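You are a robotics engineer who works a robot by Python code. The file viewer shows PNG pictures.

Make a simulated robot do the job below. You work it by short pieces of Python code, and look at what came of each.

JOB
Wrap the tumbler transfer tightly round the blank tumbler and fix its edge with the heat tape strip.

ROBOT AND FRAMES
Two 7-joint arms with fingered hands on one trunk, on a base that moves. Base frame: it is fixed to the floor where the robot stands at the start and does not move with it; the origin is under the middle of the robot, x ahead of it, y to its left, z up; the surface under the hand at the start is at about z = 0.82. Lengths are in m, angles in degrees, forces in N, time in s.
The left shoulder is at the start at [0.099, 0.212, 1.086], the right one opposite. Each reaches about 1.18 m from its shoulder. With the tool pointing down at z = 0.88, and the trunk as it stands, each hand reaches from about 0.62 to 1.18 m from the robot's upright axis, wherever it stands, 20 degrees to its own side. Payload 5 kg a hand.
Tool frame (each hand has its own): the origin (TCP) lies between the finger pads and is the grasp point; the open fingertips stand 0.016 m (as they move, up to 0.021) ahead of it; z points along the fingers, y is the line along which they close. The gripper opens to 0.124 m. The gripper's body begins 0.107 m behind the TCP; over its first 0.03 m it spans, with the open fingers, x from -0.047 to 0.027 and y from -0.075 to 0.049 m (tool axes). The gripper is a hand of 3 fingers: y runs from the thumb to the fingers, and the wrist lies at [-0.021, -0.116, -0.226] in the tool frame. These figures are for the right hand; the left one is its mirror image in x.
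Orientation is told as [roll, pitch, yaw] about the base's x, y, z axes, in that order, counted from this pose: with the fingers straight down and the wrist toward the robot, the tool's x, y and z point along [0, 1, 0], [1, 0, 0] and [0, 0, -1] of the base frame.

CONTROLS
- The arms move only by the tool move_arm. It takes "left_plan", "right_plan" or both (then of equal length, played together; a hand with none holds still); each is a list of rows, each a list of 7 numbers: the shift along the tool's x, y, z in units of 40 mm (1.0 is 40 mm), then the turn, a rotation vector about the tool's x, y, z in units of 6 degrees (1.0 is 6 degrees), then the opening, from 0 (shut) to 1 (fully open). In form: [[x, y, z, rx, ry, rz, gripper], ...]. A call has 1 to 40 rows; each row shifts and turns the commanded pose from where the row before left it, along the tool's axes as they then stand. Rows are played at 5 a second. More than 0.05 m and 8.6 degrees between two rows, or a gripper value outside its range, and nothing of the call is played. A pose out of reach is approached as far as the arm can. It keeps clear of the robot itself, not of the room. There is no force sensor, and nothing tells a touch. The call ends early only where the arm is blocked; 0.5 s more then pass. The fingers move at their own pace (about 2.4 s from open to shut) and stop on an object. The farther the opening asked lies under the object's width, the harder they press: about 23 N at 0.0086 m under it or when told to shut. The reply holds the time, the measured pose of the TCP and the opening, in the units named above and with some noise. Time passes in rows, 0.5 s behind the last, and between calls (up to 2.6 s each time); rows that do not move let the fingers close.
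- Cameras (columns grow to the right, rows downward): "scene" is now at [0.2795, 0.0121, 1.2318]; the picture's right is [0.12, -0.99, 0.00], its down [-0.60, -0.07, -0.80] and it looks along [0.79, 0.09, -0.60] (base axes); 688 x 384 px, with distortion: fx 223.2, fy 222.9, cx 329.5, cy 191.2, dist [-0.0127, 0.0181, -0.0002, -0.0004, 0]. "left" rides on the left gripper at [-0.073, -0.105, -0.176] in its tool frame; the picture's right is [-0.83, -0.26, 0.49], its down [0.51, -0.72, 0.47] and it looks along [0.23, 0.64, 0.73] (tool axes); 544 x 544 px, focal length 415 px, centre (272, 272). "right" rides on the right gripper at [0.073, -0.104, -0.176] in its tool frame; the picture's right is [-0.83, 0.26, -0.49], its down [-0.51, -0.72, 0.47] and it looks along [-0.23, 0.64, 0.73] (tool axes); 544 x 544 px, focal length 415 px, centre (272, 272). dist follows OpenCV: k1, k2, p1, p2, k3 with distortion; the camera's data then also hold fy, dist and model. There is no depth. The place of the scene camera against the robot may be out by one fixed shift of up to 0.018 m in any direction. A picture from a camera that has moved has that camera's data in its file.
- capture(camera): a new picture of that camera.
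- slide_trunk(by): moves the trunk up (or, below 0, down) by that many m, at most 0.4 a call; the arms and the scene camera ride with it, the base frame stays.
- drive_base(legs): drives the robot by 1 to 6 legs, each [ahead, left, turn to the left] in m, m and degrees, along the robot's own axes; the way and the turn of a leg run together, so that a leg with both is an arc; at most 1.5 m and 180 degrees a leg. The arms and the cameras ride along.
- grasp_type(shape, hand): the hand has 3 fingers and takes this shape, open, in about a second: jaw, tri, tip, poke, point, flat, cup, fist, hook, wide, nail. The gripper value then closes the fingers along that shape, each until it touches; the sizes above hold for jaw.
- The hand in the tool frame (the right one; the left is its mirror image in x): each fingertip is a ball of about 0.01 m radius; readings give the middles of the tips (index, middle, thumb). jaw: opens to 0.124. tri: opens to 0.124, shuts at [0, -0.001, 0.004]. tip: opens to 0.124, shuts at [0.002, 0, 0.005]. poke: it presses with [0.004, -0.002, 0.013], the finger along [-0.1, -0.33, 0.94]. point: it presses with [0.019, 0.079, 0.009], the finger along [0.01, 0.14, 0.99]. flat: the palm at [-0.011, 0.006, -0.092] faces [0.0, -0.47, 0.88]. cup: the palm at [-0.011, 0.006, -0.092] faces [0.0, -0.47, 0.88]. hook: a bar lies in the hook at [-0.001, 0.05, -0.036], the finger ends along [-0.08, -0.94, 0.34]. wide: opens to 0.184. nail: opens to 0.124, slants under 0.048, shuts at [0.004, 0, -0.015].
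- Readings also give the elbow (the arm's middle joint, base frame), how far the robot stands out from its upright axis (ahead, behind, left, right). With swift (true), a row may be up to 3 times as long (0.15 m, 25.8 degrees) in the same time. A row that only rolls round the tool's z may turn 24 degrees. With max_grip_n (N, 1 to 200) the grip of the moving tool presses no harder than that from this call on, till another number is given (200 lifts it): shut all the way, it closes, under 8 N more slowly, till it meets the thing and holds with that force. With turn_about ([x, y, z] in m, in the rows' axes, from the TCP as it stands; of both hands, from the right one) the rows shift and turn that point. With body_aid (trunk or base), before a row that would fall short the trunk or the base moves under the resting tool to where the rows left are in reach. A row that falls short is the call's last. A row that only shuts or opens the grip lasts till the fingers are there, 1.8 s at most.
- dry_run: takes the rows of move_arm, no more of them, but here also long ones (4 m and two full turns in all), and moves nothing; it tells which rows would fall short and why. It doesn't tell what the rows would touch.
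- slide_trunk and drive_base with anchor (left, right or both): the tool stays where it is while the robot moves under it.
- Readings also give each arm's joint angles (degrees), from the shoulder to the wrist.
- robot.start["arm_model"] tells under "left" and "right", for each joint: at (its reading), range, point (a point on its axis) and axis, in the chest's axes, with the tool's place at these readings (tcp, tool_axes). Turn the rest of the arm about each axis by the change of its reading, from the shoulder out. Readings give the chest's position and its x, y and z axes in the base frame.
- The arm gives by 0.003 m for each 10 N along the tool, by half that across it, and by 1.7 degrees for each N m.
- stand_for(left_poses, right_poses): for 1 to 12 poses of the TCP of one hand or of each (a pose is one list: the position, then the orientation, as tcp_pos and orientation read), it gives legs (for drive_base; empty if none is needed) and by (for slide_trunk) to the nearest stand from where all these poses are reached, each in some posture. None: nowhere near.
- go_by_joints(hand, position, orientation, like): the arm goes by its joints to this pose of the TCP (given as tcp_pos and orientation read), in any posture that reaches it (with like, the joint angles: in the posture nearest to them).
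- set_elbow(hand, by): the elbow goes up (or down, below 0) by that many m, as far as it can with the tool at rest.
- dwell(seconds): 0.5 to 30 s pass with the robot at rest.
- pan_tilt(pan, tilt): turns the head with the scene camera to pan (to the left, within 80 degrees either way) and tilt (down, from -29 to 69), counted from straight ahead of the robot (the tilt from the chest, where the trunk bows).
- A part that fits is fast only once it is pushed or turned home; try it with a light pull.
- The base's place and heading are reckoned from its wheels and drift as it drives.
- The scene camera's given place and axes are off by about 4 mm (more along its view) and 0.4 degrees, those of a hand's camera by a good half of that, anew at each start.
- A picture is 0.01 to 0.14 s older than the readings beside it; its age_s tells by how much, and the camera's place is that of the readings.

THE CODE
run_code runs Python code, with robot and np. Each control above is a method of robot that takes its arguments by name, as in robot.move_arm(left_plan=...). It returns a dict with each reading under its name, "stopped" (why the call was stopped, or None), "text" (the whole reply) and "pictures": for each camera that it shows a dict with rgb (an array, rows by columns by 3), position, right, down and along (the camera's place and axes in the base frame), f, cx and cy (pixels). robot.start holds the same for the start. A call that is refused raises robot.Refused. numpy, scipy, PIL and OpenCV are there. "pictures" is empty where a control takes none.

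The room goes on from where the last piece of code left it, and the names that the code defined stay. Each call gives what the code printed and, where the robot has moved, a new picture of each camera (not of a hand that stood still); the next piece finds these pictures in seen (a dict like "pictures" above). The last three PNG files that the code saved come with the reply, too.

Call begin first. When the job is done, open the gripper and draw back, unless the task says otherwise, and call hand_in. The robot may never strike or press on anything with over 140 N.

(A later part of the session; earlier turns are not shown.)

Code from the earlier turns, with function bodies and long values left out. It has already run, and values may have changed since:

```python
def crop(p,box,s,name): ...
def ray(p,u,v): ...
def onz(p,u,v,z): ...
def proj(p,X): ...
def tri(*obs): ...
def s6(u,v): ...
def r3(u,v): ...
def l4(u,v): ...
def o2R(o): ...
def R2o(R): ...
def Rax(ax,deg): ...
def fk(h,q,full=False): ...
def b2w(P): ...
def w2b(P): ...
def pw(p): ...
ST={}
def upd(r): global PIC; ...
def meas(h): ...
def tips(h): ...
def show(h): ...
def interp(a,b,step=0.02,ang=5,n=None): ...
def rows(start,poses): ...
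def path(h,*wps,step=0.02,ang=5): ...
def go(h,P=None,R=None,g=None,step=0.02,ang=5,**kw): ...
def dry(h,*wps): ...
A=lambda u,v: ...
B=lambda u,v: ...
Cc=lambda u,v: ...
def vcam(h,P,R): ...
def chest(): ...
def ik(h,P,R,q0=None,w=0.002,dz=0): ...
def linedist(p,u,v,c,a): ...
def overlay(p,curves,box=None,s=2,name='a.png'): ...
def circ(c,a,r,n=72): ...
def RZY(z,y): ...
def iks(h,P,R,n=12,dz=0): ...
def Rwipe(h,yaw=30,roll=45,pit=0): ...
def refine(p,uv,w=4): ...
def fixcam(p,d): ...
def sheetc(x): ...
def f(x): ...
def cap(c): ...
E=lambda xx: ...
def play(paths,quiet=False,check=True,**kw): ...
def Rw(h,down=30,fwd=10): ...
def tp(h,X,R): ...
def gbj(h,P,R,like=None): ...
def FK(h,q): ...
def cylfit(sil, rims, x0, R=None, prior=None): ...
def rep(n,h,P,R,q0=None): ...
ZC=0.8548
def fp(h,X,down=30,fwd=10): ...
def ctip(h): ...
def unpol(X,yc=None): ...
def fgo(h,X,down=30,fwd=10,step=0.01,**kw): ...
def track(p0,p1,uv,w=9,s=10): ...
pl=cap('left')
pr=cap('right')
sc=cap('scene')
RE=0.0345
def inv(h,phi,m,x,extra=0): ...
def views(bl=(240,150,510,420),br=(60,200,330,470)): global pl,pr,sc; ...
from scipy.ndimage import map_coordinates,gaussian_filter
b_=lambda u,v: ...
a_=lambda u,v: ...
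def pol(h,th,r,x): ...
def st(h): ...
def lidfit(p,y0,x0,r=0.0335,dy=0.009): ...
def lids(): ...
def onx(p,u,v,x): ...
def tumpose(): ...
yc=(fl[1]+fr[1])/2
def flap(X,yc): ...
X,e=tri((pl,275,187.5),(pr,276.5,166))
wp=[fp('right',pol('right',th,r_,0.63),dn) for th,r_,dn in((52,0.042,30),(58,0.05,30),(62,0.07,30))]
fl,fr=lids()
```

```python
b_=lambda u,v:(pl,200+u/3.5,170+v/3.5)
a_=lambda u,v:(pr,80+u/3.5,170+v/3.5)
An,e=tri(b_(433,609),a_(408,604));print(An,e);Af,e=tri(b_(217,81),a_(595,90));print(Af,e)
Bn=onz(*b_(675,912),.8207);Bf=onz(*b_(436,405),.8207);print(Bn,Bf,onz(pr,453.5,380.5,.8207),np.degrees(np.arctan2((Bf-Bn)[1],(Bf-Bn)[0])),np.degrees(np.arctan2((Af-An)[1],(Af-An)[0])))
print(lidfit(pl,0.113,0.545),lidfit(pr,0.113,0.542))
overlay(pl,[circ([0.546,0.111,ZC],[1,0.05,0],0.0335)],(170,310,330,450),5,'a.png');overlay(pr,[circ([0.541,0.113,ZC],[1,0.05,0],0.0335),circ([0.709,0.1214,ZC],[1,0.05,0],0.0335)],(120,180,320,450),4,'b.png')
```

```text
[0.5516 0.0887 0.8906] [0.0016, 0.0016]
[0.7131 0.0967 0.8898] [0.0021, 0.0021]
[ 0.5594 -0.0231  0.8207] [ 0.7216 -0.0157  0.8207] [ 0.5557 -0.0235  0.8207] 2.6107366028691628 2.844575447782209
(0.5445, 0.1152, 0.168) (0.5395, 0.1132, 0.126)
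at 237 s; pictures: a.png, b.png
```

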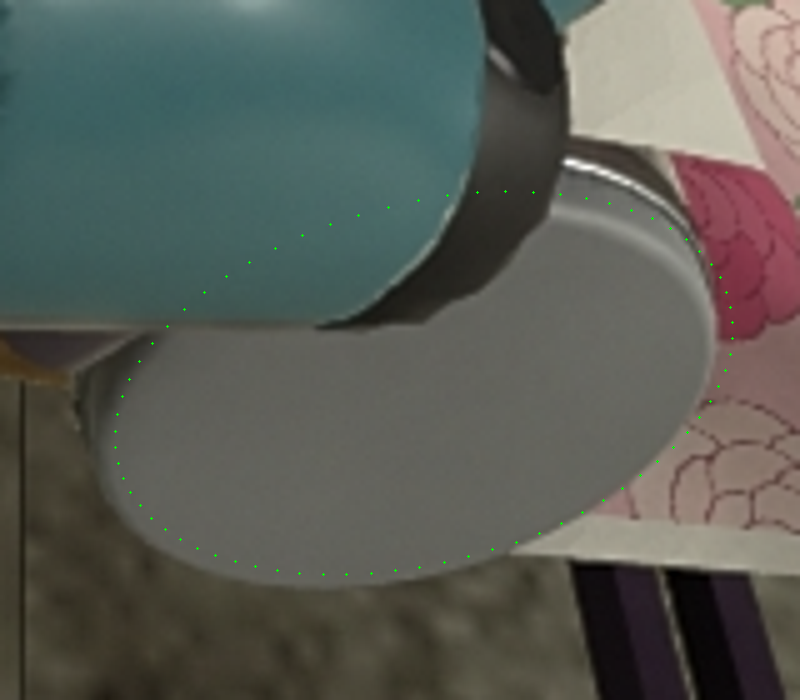

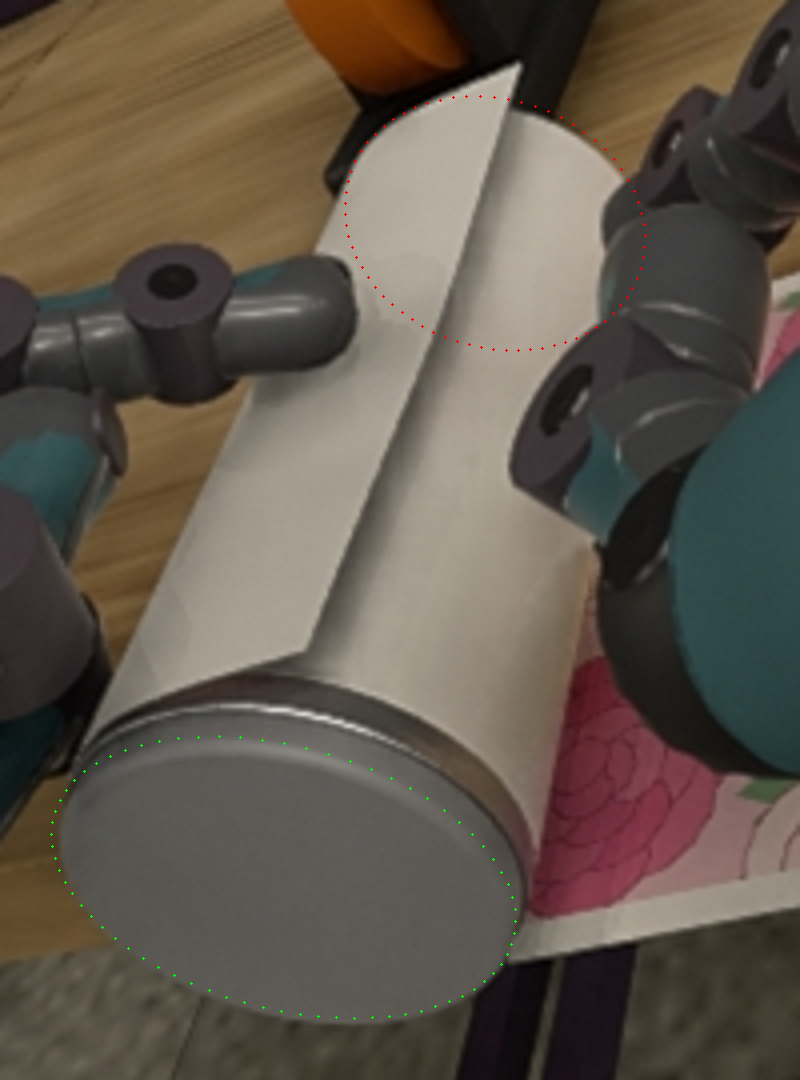

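```python
Y0=0.118;YAW=2.7;X0=0.627
def ycx(x): return Y0+(x-X0)*np.tan(np.radians(YAW))
def pol(th,r,x): return np.array([x,ycx(x)-r*np.sin(np.radians(th)),ZC+r*np.cos(np.radians(th))])
def up(X): return unpol(X,ycx(X[0]))
def st(h): print(h,'cmd',up(ctip(h)),'meas',up(tips(h)[0]),'tip',ST[h+'_fingertips'][0],'q4,6',ST[h+'_joint angles'][3],ST[h+'_joint angles'][5])
st('left')
Y0=0.124
fgo('left',pol(-4.5,0.041,0.625),18,step=0.002);st('left')
wp=[fp('right',pol(th,r_,0.648),dn) for th,r_,dn in((40,0.075,32),(21,0.062,35))]
play({'right':path('right',*wp,step=0.008,ang=4)},quiet=True);st('right')
views((200,170,470,440),(100,170,370,440))
print(lidfit(pl,0.12,0.545),lidfit(pr,0.12,0.542))
```

```text
left cmd (5.7, 0.0412, 0.625) meas (5.6, 0.0429, 0.6264) tip [-0.0189, 0.077, 0.0001] q4,6 130.8 -41.5
left cmd (-4.5, 0.041, 0.625) meas (-6.1, 0.041, 0.6257) tip [-0.0188, 0.0782, 0.0002] q4,6 128.6 -30.3
right cmd (21.0, 0.062, 0.648) meas (23.5, 0.0633, 0.6486) tip [0.0187, 0.0786, -0.0002] q4,6 129.1 -54.9
(0.545, 0.1202, 0.172) (0.54, 0.119, 0.161)
at 241 s; pictures: scene, right, left, a.png, b.png, c.png
```

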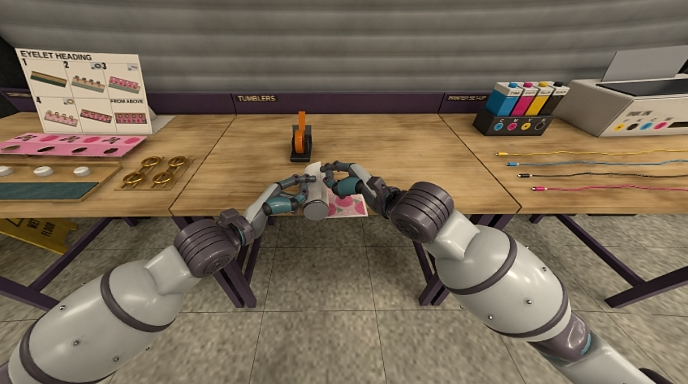

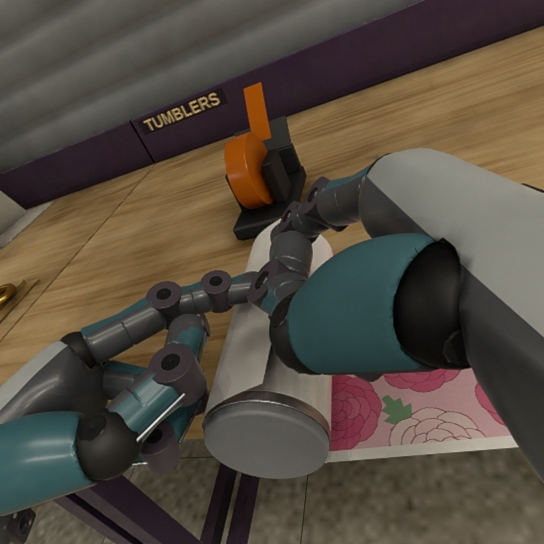

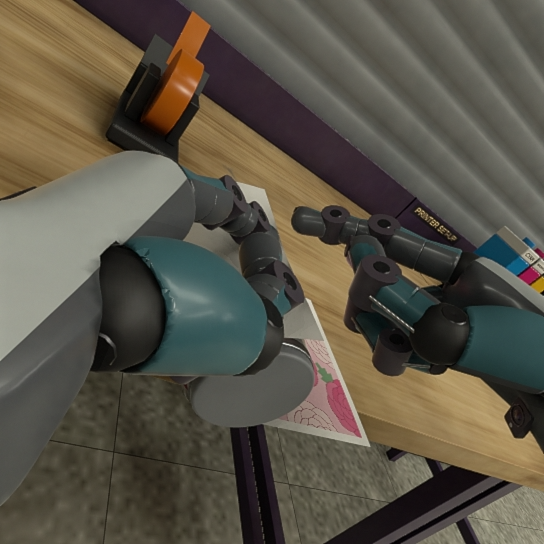

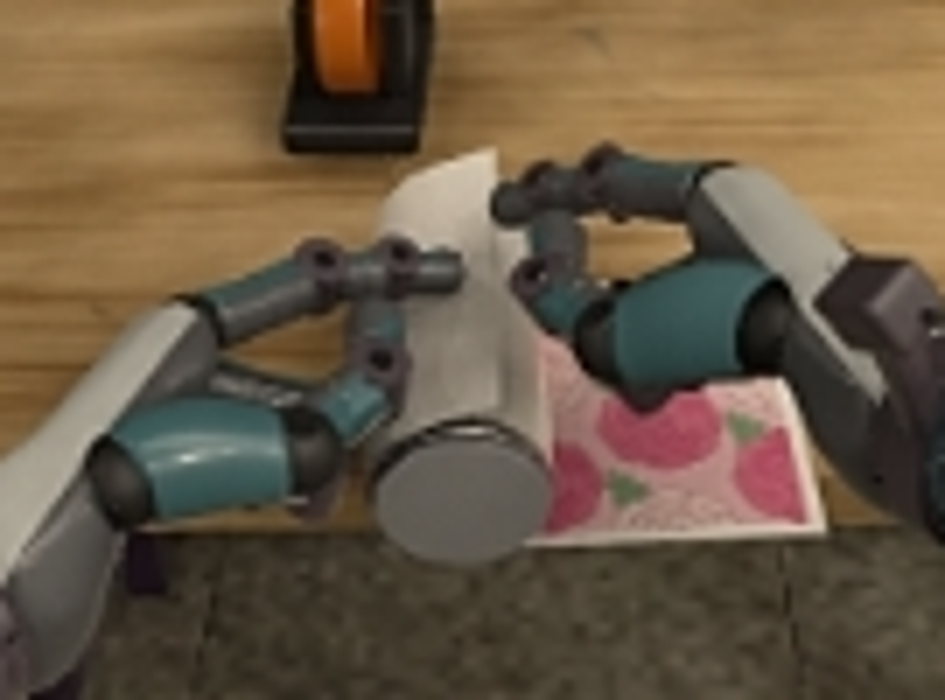

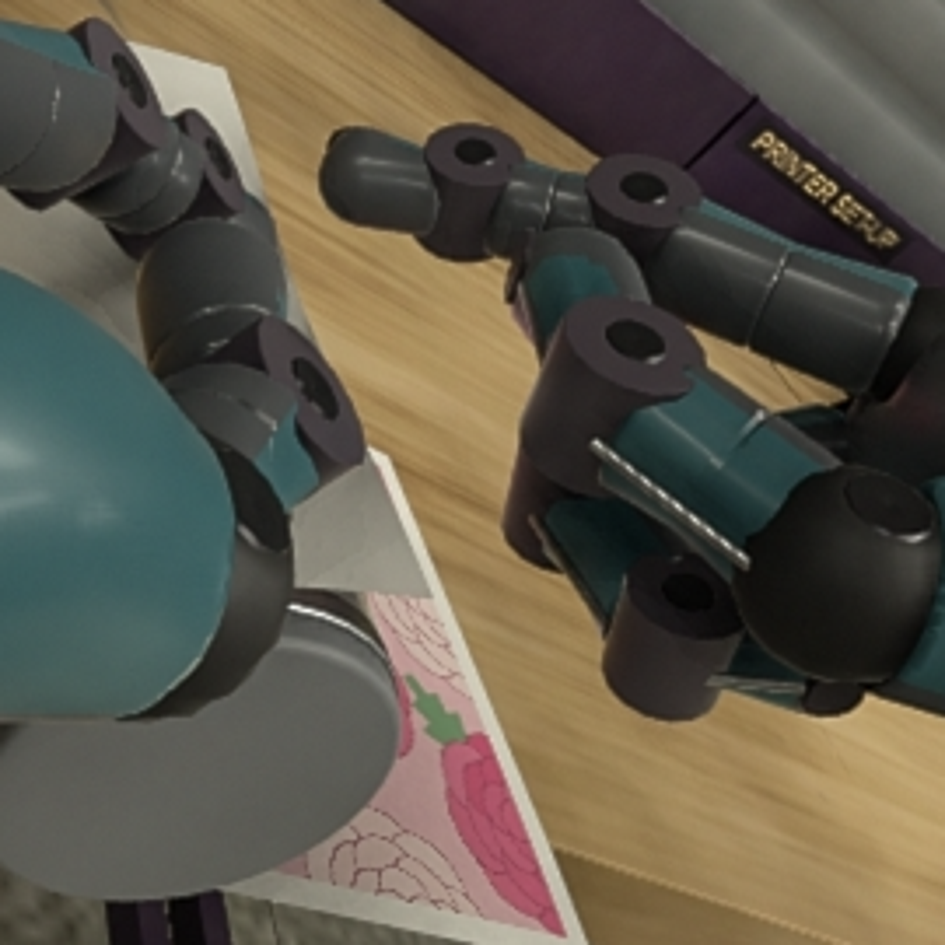

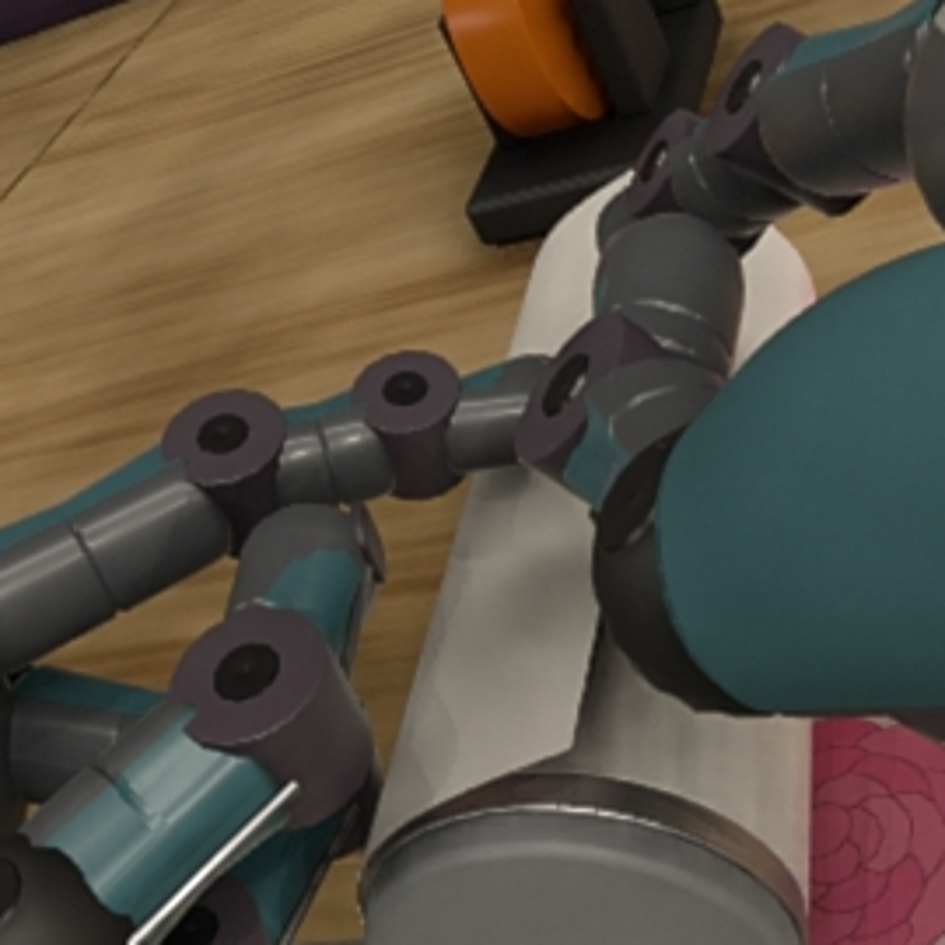

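```python
b_=lambda u,v:(pl,200+u/3.5,170+v/3.5)
a_=lambda u,v:(pr,100+u/3.5,170+v/3.5)
An,e=tri(b_(433,598),a_(573,748));flap(An,ycx(An[0]));print(e)
wp=[fp('right',pol(th,r_,0.648),dn) for th,r_,dn in((15,0.056,35),(15,0.047,35),(15,0.0405,35))]
play({'right':path('right',*wp,step=0.003,ang=4)},quiet=True);st('right');st('left')
views((200,150,470,420),(100,170,370,440))
```

```text
tip th 22.0 r 0.0454 x 0.5513 free 0.0295 leaves at -18.5 edge when flat 30.5
[0.0016, 0.0016]
right cmd (15.0, 0.0405, 0.648) meas (16.8, 0.0435, 0.6498) tip [0.0197, 0.0798, 0.0002] q4,6 127.9 -53.3
left cmd (-4.5, 0.041, 0.625) meas (-7.2, 0.0411, 0.6264) tip [-0.0187, 0.0788, 0.0] q4,6 128.5 -30.2
at 244 s; pictures: scene, right, left, a.png, b.png, c.png
```

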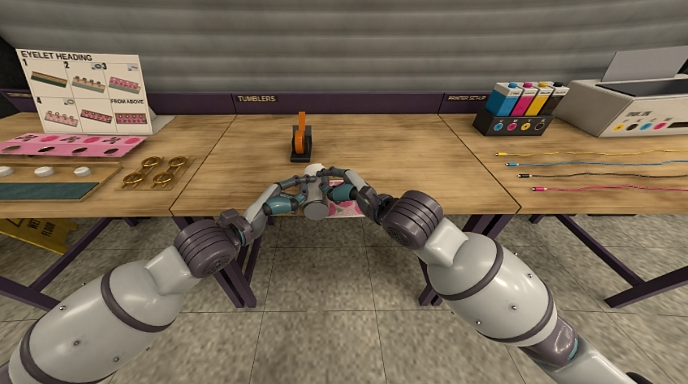

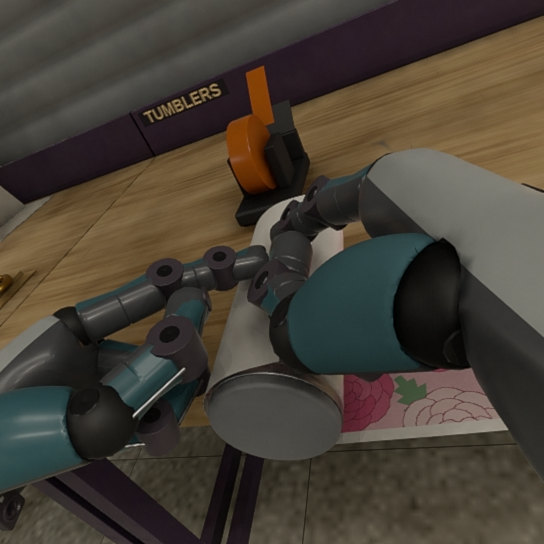

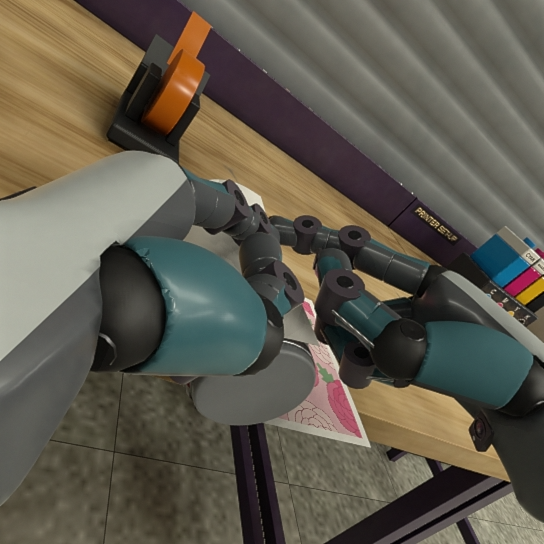

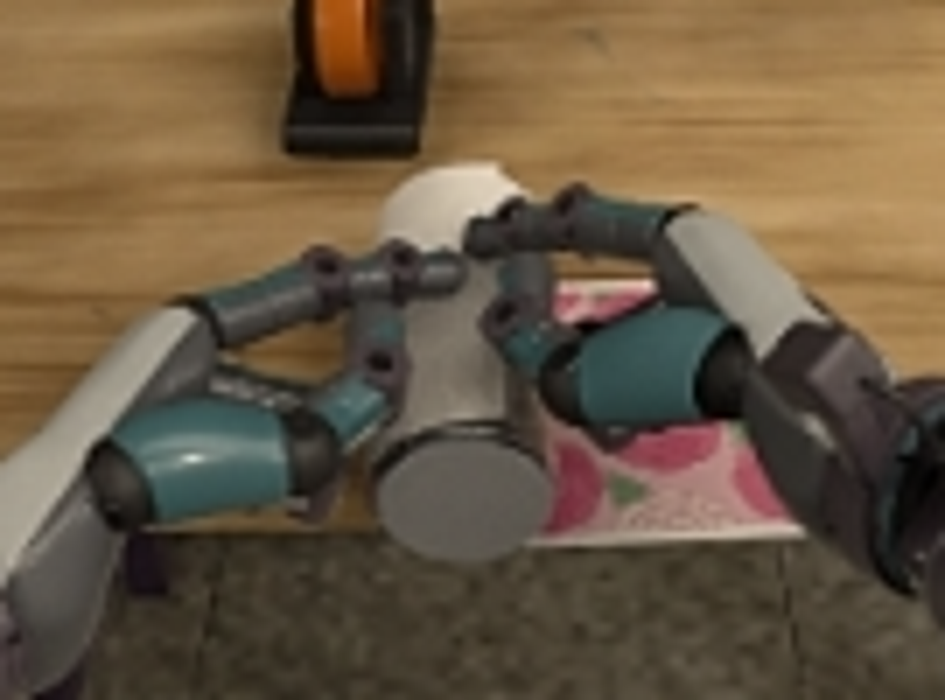

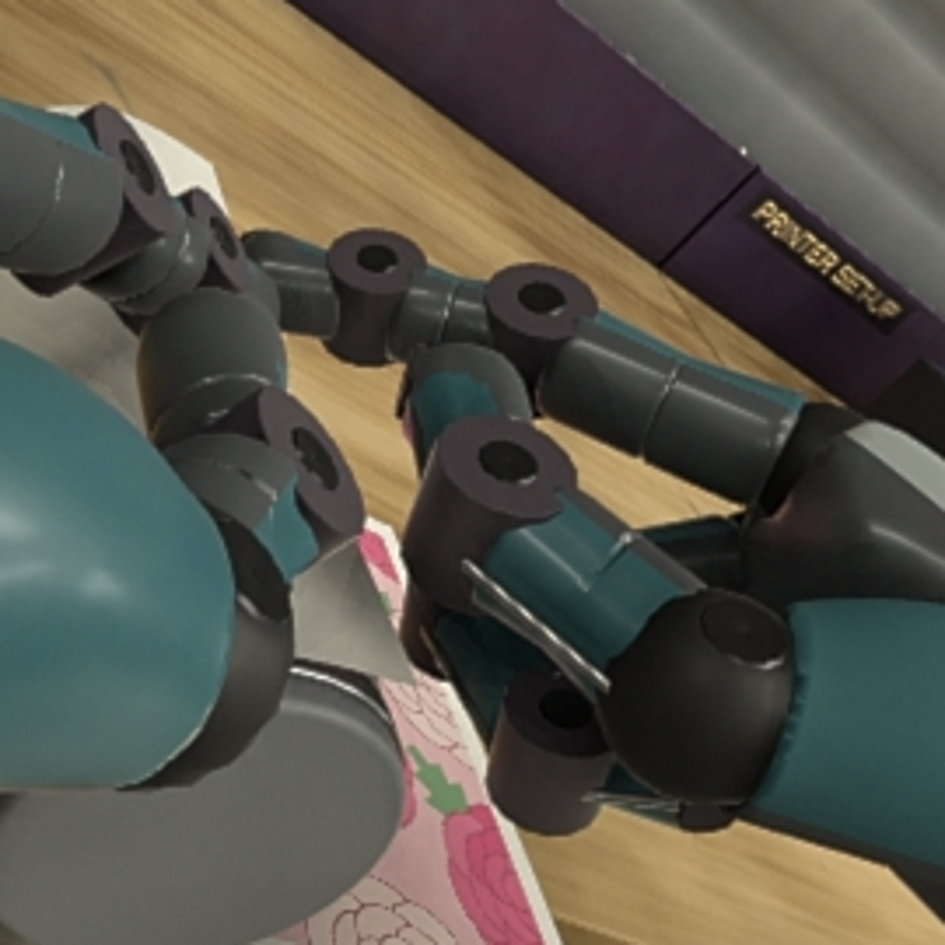

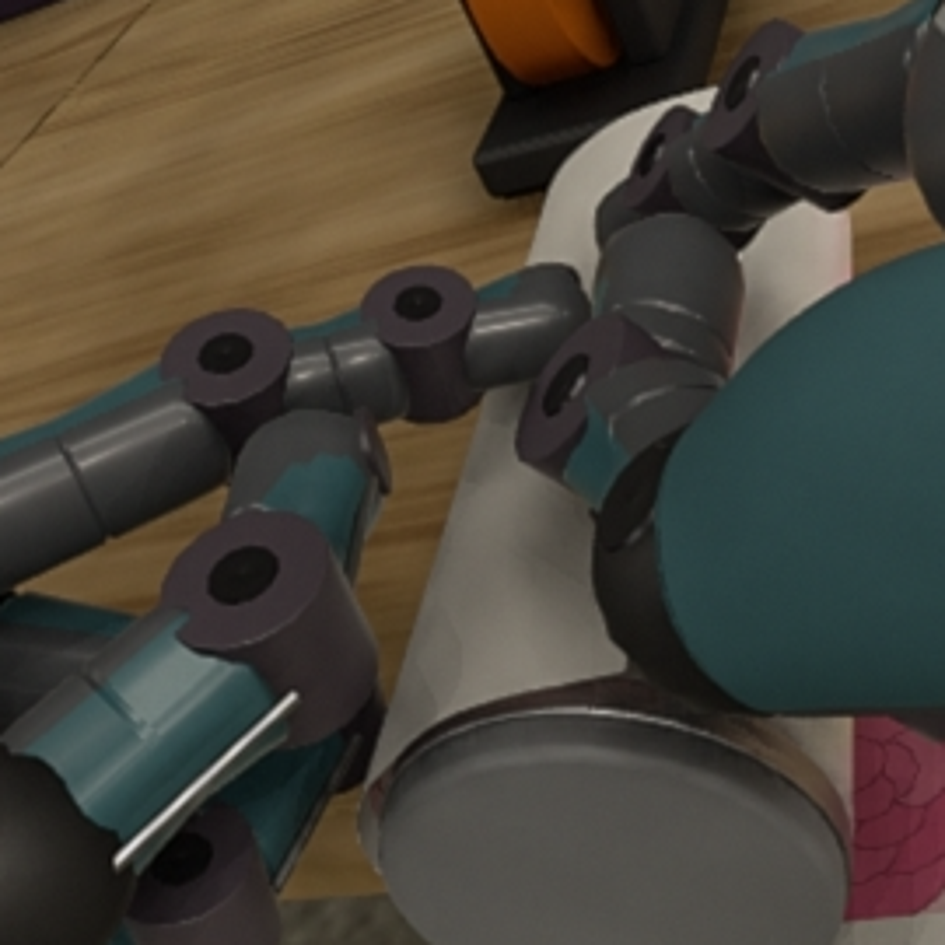

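```python
Y0=0.1235
wp=[fp('left',pol(th,r_,0.627),dn) for th,r_,dn in((-5,0.047,19),(-18,0.047,22),(-18,0.040,22))]
play({'left':path('left',*wp,step=0.002,ang=4)},quiet=True);st('left');st('right')
wp=[fp('right',pol(th,r_,x),dn) for th,r_,x,dn in((18,0.05,0.648,35),(35,0.060,0.64,34),(52,0.056,0.624,32),(52,0.042,0.624,32))]
play({'right':path('right',*wp,step=0.004,ang=4)},quiet=True);st('left');st('right')
views((200,170,470,440),(100,170,370,440));print(lidfit(pl,0.12,0.545),lidfit(pr,0.12,0.542))
```

```text
left cmd (-18.0, 0.04, 0.627) meas (-18.5, 0.0414, 0.6302) tip [-0.0187, 0.0788, 0.0] q4,6 128.9 -32.6
right cmd (14.3, 0.0404, 0.648) meas (16.6, 0.0422, 0.647) tip [0.0185, 0.0767, 0.0005] q4,6 127.9 -53.2
left cmd (-18.0, 0.04, 0.627) meas (-18.9, 0.0408, 0.6285) tip [-0.0182, 0.077, -0.0002] q4,6 128.9 -32.6
right cmd (52.0, 0.042, 0.624) meas (52.9, 0.0464, 0.6231) tip [0.0188, 0.0778, -0.0005] q4,6 130.2 -47.5
(0.5475, 0.111, 0.144) (0.5425, 0.111, 0.14)
at 254 s; pictures: scene, right, left, a.png, b.png, c.png
```

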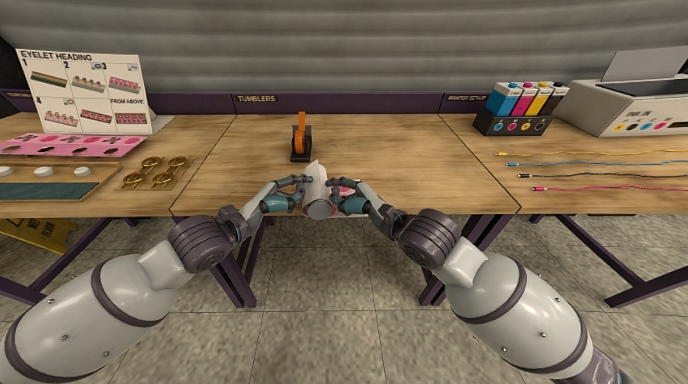

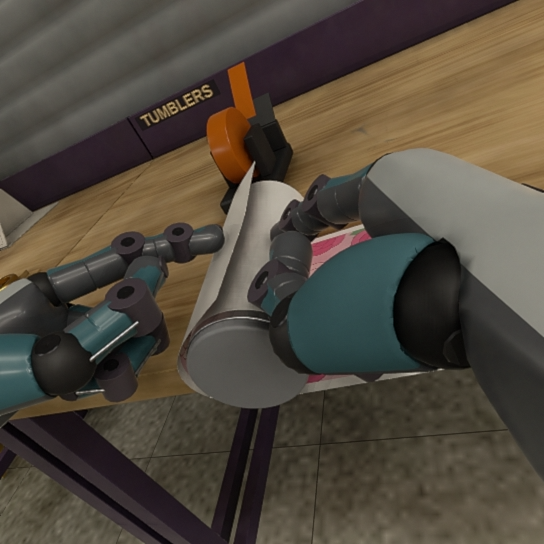

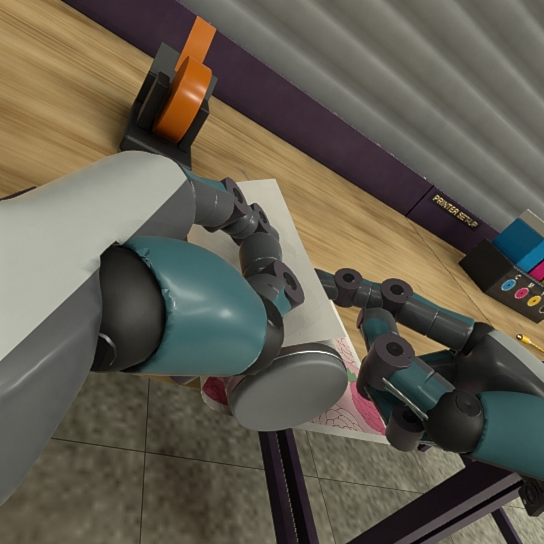

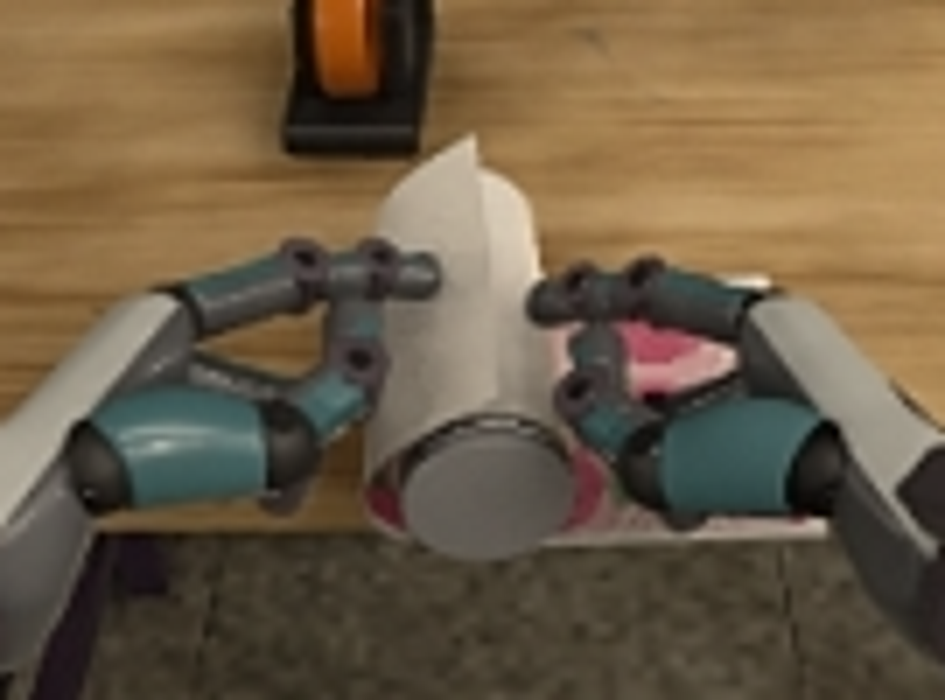

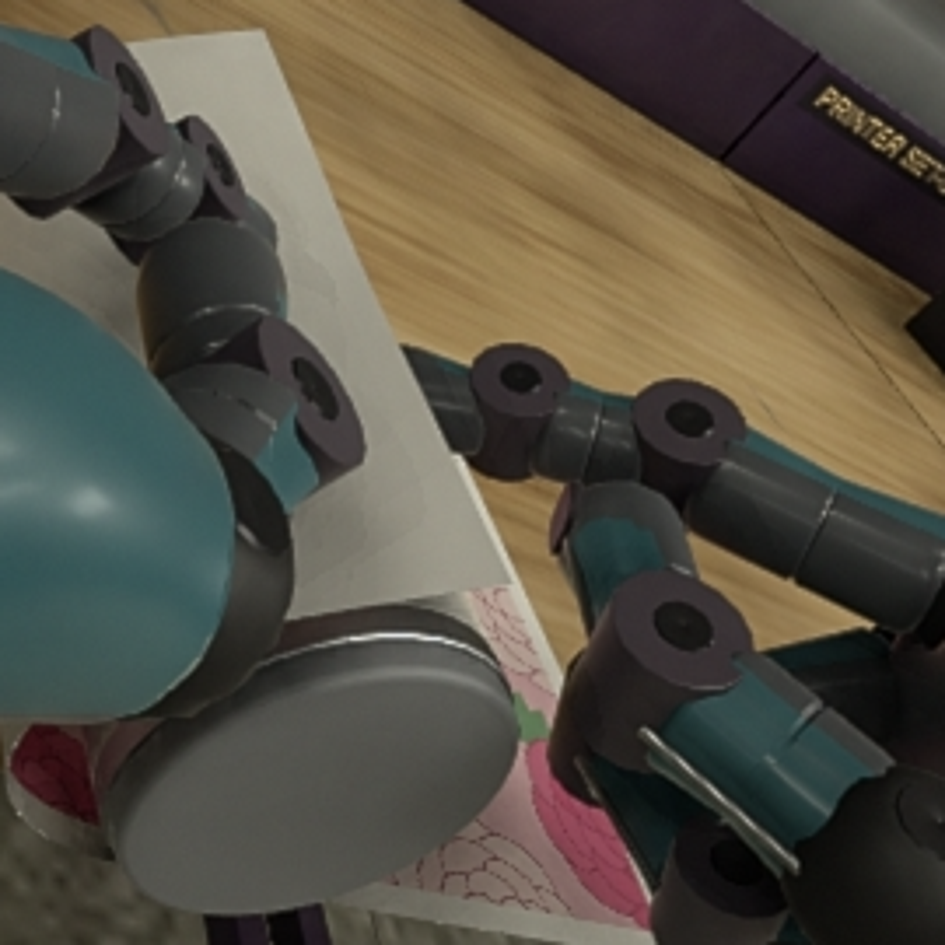

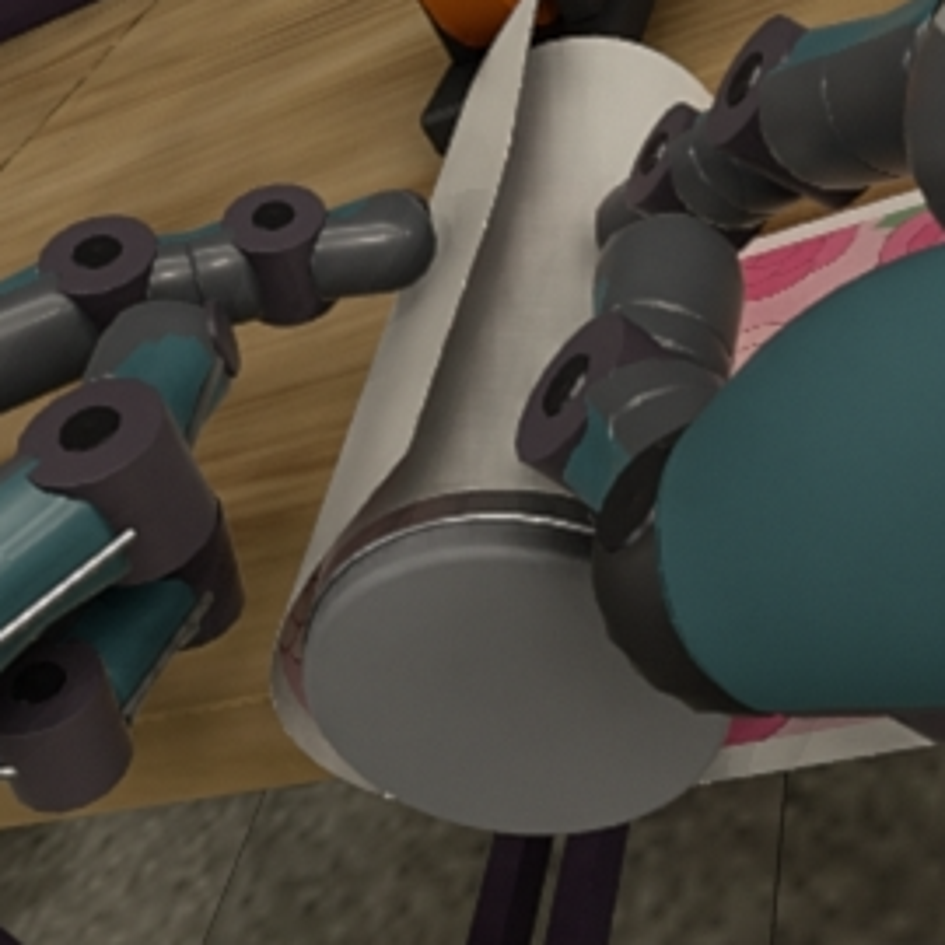

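```python
print(lidfit(pl,0.106,0.546),lidfit(pr,0.106,0.542))
b_=lambda u,v:(pl,200+u/3.5,170+v/3.5)
a_=lambda u,v:(pr,100+u/3.5,170+v/3.5)
An,e=tri(b_(512,584),a_(407,458));print(An,e);Af,e=tri(b_(264,30),(pr,254.5,160));print(Af,e,np.degrees(np.arctan2((Af-An)[1],(Af-An)[0])))
def cyl(y0,yaw,x0=0.5435):
    a=np.array([np.cos(np.radians(yaw)),np.sin(np.radians(yaw)),0]);c=np.array([x0,y0,ZC]);return [circ(c+a*0.001,a,0.0335),circ(c+a*0.010,a,0.034),circ(c+a*0.166,a,0.0335)]
overlay(pr,cyl(0.107,5,0.541),(150,150,350,430),4,'a.png');overlay(pl,cyl(0.107,5,0.546),(190,290,370,450),5,'b.png');overlay(sc,cyl(0.105,5,0.545),(290,150,350,230),12,'c.png')
```

```text
(0.5485, 0.1102, 0.148) (0.542, 0.1106, 0.151)
[0.5524 0.1054 0.9019] [0.0018, 0.0018]
[0.7126 0.1179 0.907 ] [0.0011, 0.0011] 4.474402259712506
at 254 s; pictures: a.png, b.png, c.png
```

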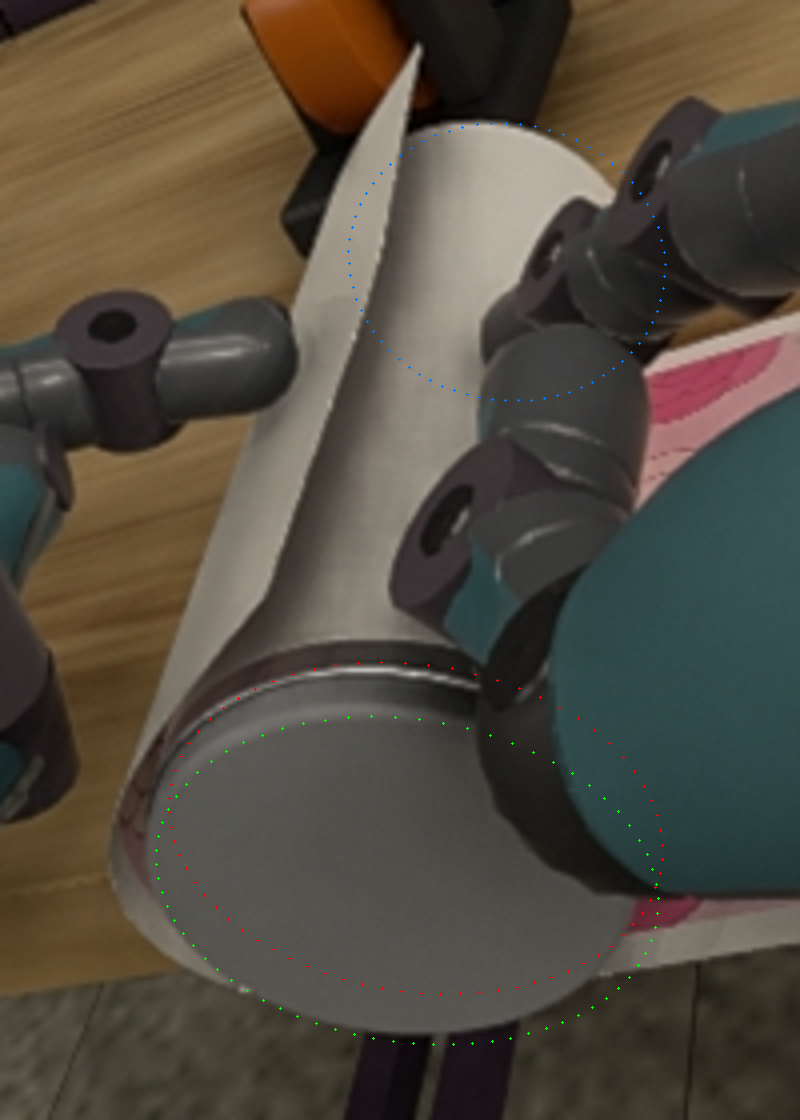

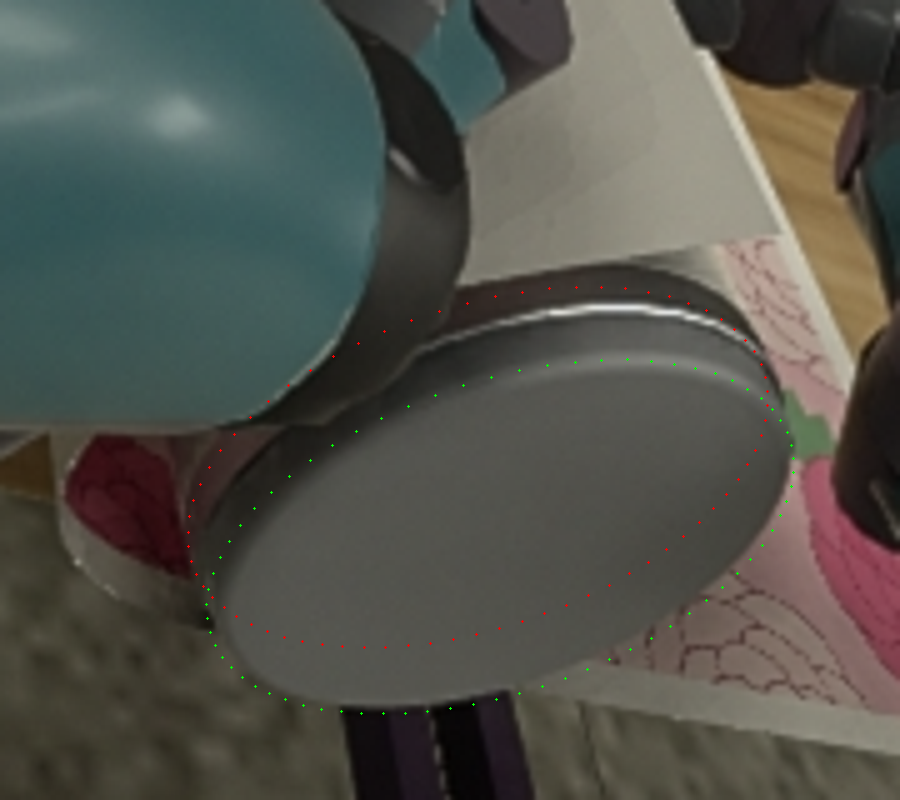

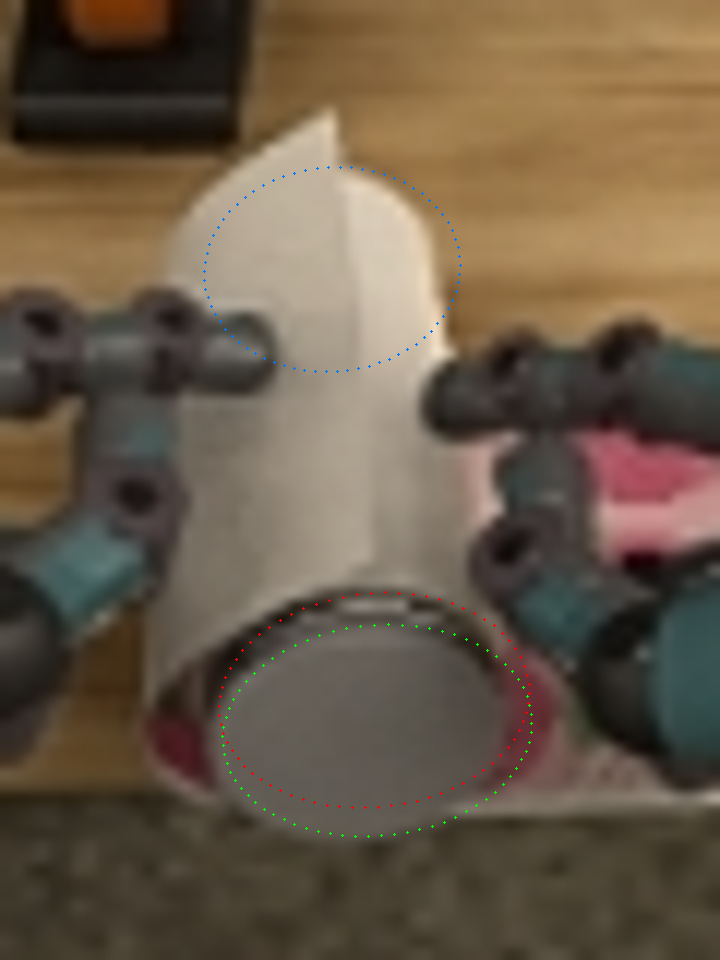

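```python
Y0=0.117;YAW=5;st('left');st('right')
wp=[fp('left',pol(th,r_,0.629),dn) for th,r_,dn in((-26,0.0405,23),(-18,0.040,25),(-10,0.040,27))]
play({'left':path('left',*wp,step=0.002,ang=4)},quiet=True);st('left');st('right')
views((170,170,440,440),(100,150,370,420));print(lidfit(pl,0.109,0.546),lidfit(pr,0.109,0.542))
```

```text
left cmd (-26.4, 0.0425, 0.627) meas (-27.0, 0.0433, 0.6285) tip [-0.0182, 0.077, -0.0002] q4,6 128.9 -32.6
right cmd (45.7, 0.037, 0.624) meas (47.4, 0.0413, 0.6231) tip [0.0188, 0.0778, -0.0005] q4,6 130.2 -47.5
left cmd (-10.0, 0.04, 0.629) meas (-11.6, 0.0423, 0.6312) tip [-0.0191, 0.0777, 0.0] q4,6 129.9 -38.8
right cmd (45.7, 0.037, 0.624) meas (46.9, 0.0393, 0.6221) tip [0.019, 0.0764, 0.0009] q4,6 130.2 -47.7
(0.546, 0.1168, 0.14) (0.544, 0.1168, 0.171)
at 256 s; pictures: scene, right, left, a.png, b.png, c.png
```

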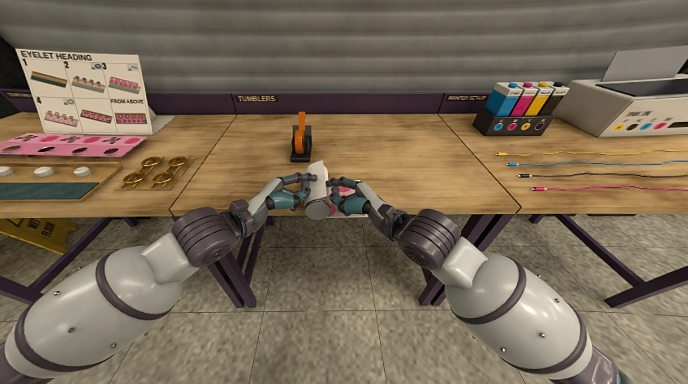

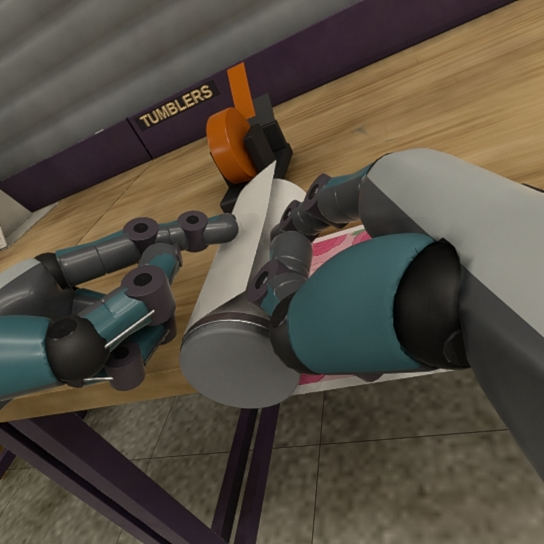

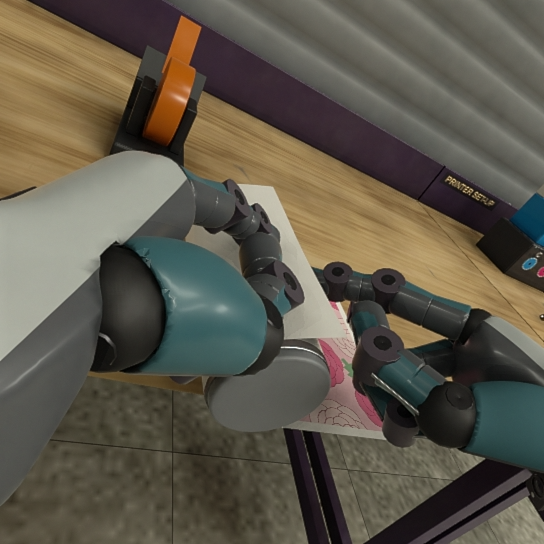

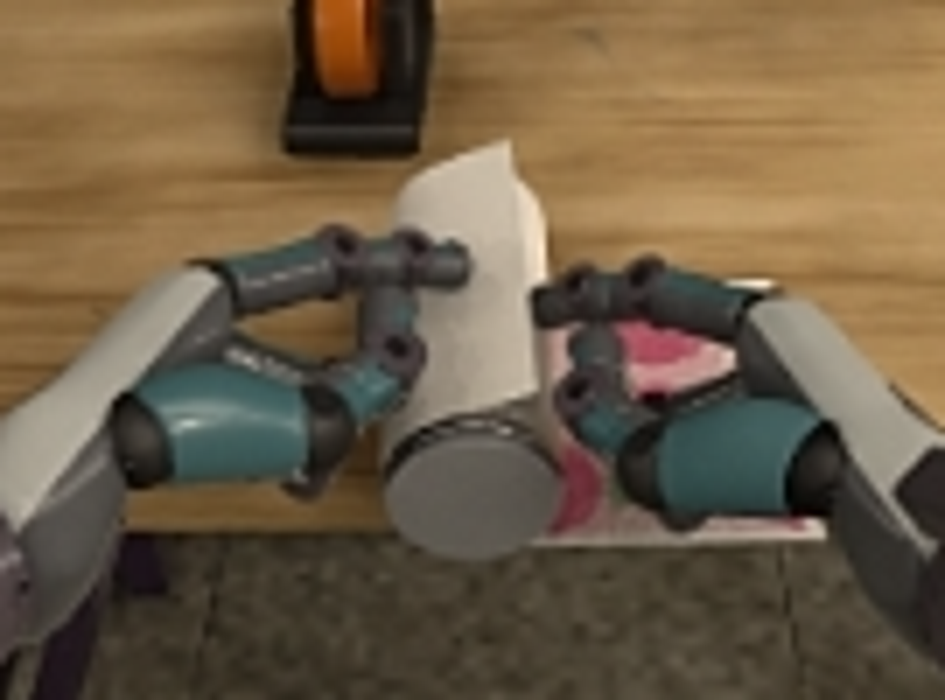

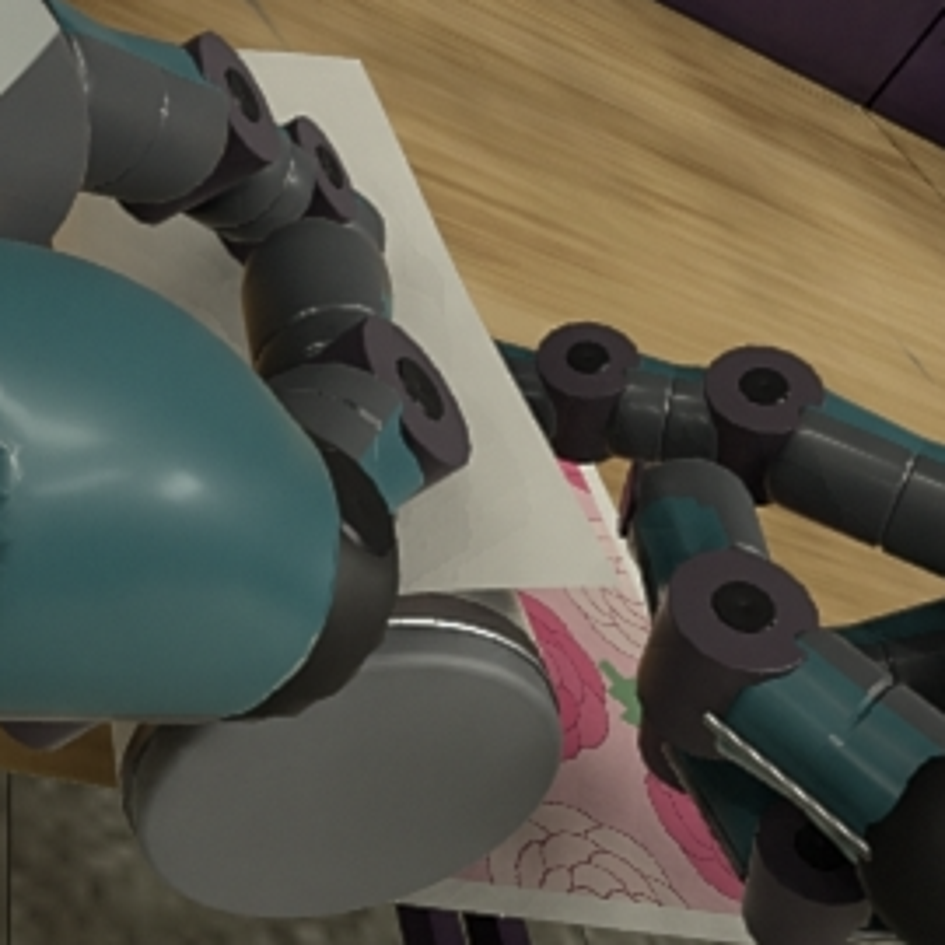

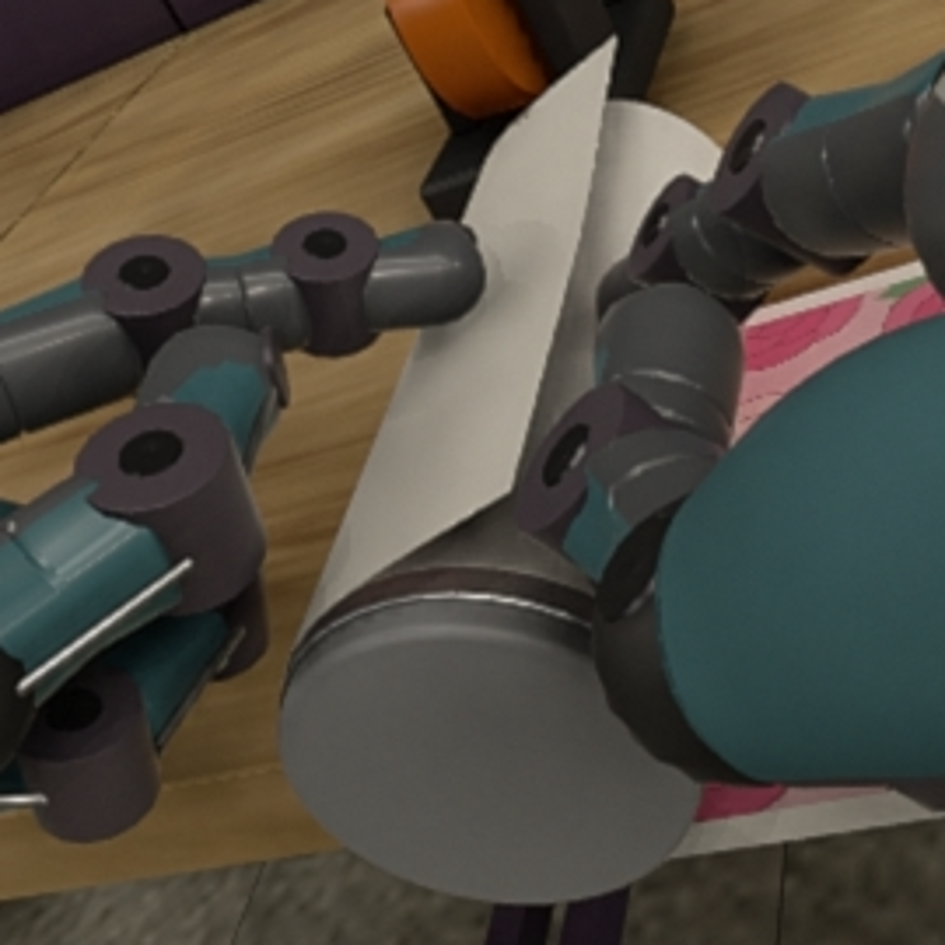

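```python
b_=lambda u,v:(pl,170+u/3.5,170+v/3.5)
a_=lambda u,v:(pr,100+u/3.5,150+v/3.5)
An,e=tri(b_(616,587),a_(513,493));print(An,e);Af,e=tri(b_(360,59),a_(617,34));print(Af,e,np.degrees(np.arctan2((Af-An)[1],(Af-An)[0])))
def lidfit(p,y0,x0,r=0.0335,dy=0.007,yaw=None):
    yaw=YAW if yaw is None else yaw
    im=gaussian_filter(np.log(p['rgb'].astype(float)+20),(0.6,0.6,0));best=[]
    t=np.radians(np.arange(70,291,3));U=np.stack([0*t,np.sin(t),np.cos(t)],1)@Rax([0,0,1],yaw).T
    for y in np.arange(y0-dy,y0+dy,0.0004):
      for x in np.arange(x0-0.005,x0+0.0051,0.0005):
        c=np.array([x,y,ZC]);a=proj(p,c+U*(r-0.0005))-.5;b=proj(p,c+U*(r+0.0005))-.5
        d=np.sqrt(sum((map_coordinates(im[...,k],a.T[::-1],order=1,mode='nearest')-map_coordinates(im[...,k],b.T[::-1],order=1,mode='nearest'))**2 for k in range(3)))
        best.append((np.minimum(d,0.25).mean(),x,y))
    s,x,y=max(best);return float(round(x,4)),float(round(y,4)),float(round(s,3))
YAW=2.7;print(lidfit(pl,0.114,0.546),lidfit(pr,0.114,0.542))
overlay(pr,cyl(0.115,2.7,0.542),(150,150,350,430),4,'a.png');overlay(pl,cyl(0.1145,2.7,0.545),(180,290,360,450),5,'b.png')
Y0=0.1185;flap(An,ycx(An[0]));flap(Af,ycx(Af[0]));st('left');st('right')
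```

```text
[0.5575 0.0911 0.8979] [0.0004, 0.0004]
[0.7189 0.1035 0.8982] [0.0008, 0.0008] 4.360452182485226
(0.546, 0.1138, 0.15) (0.545, 0.1162, 0.185)
tip th 29.2 r 0.0494 x 0.5575 free 0.0354 leaves at -16.5 edge when flat 42.2
tip th 24.1 r 0.0475 x 0.7189 free 0.0326 leaves at -19.3 edge when flat 34.9
left cmd (-8.0, 0.0398, 0.629) meas (-9.8, 0.042, 0.6312) tip [-0.0191, 0.0777, 0.0] q4,6 129.9 -38.8
right cmd (47.4, 0.0382, 0.624) meas (48.6, 0.0405, 0.6221) tip [0.019, 0.0764, 0.0009] q4,6 130.2 -47.7
at 256 s; pictures: a.png, b.png
```

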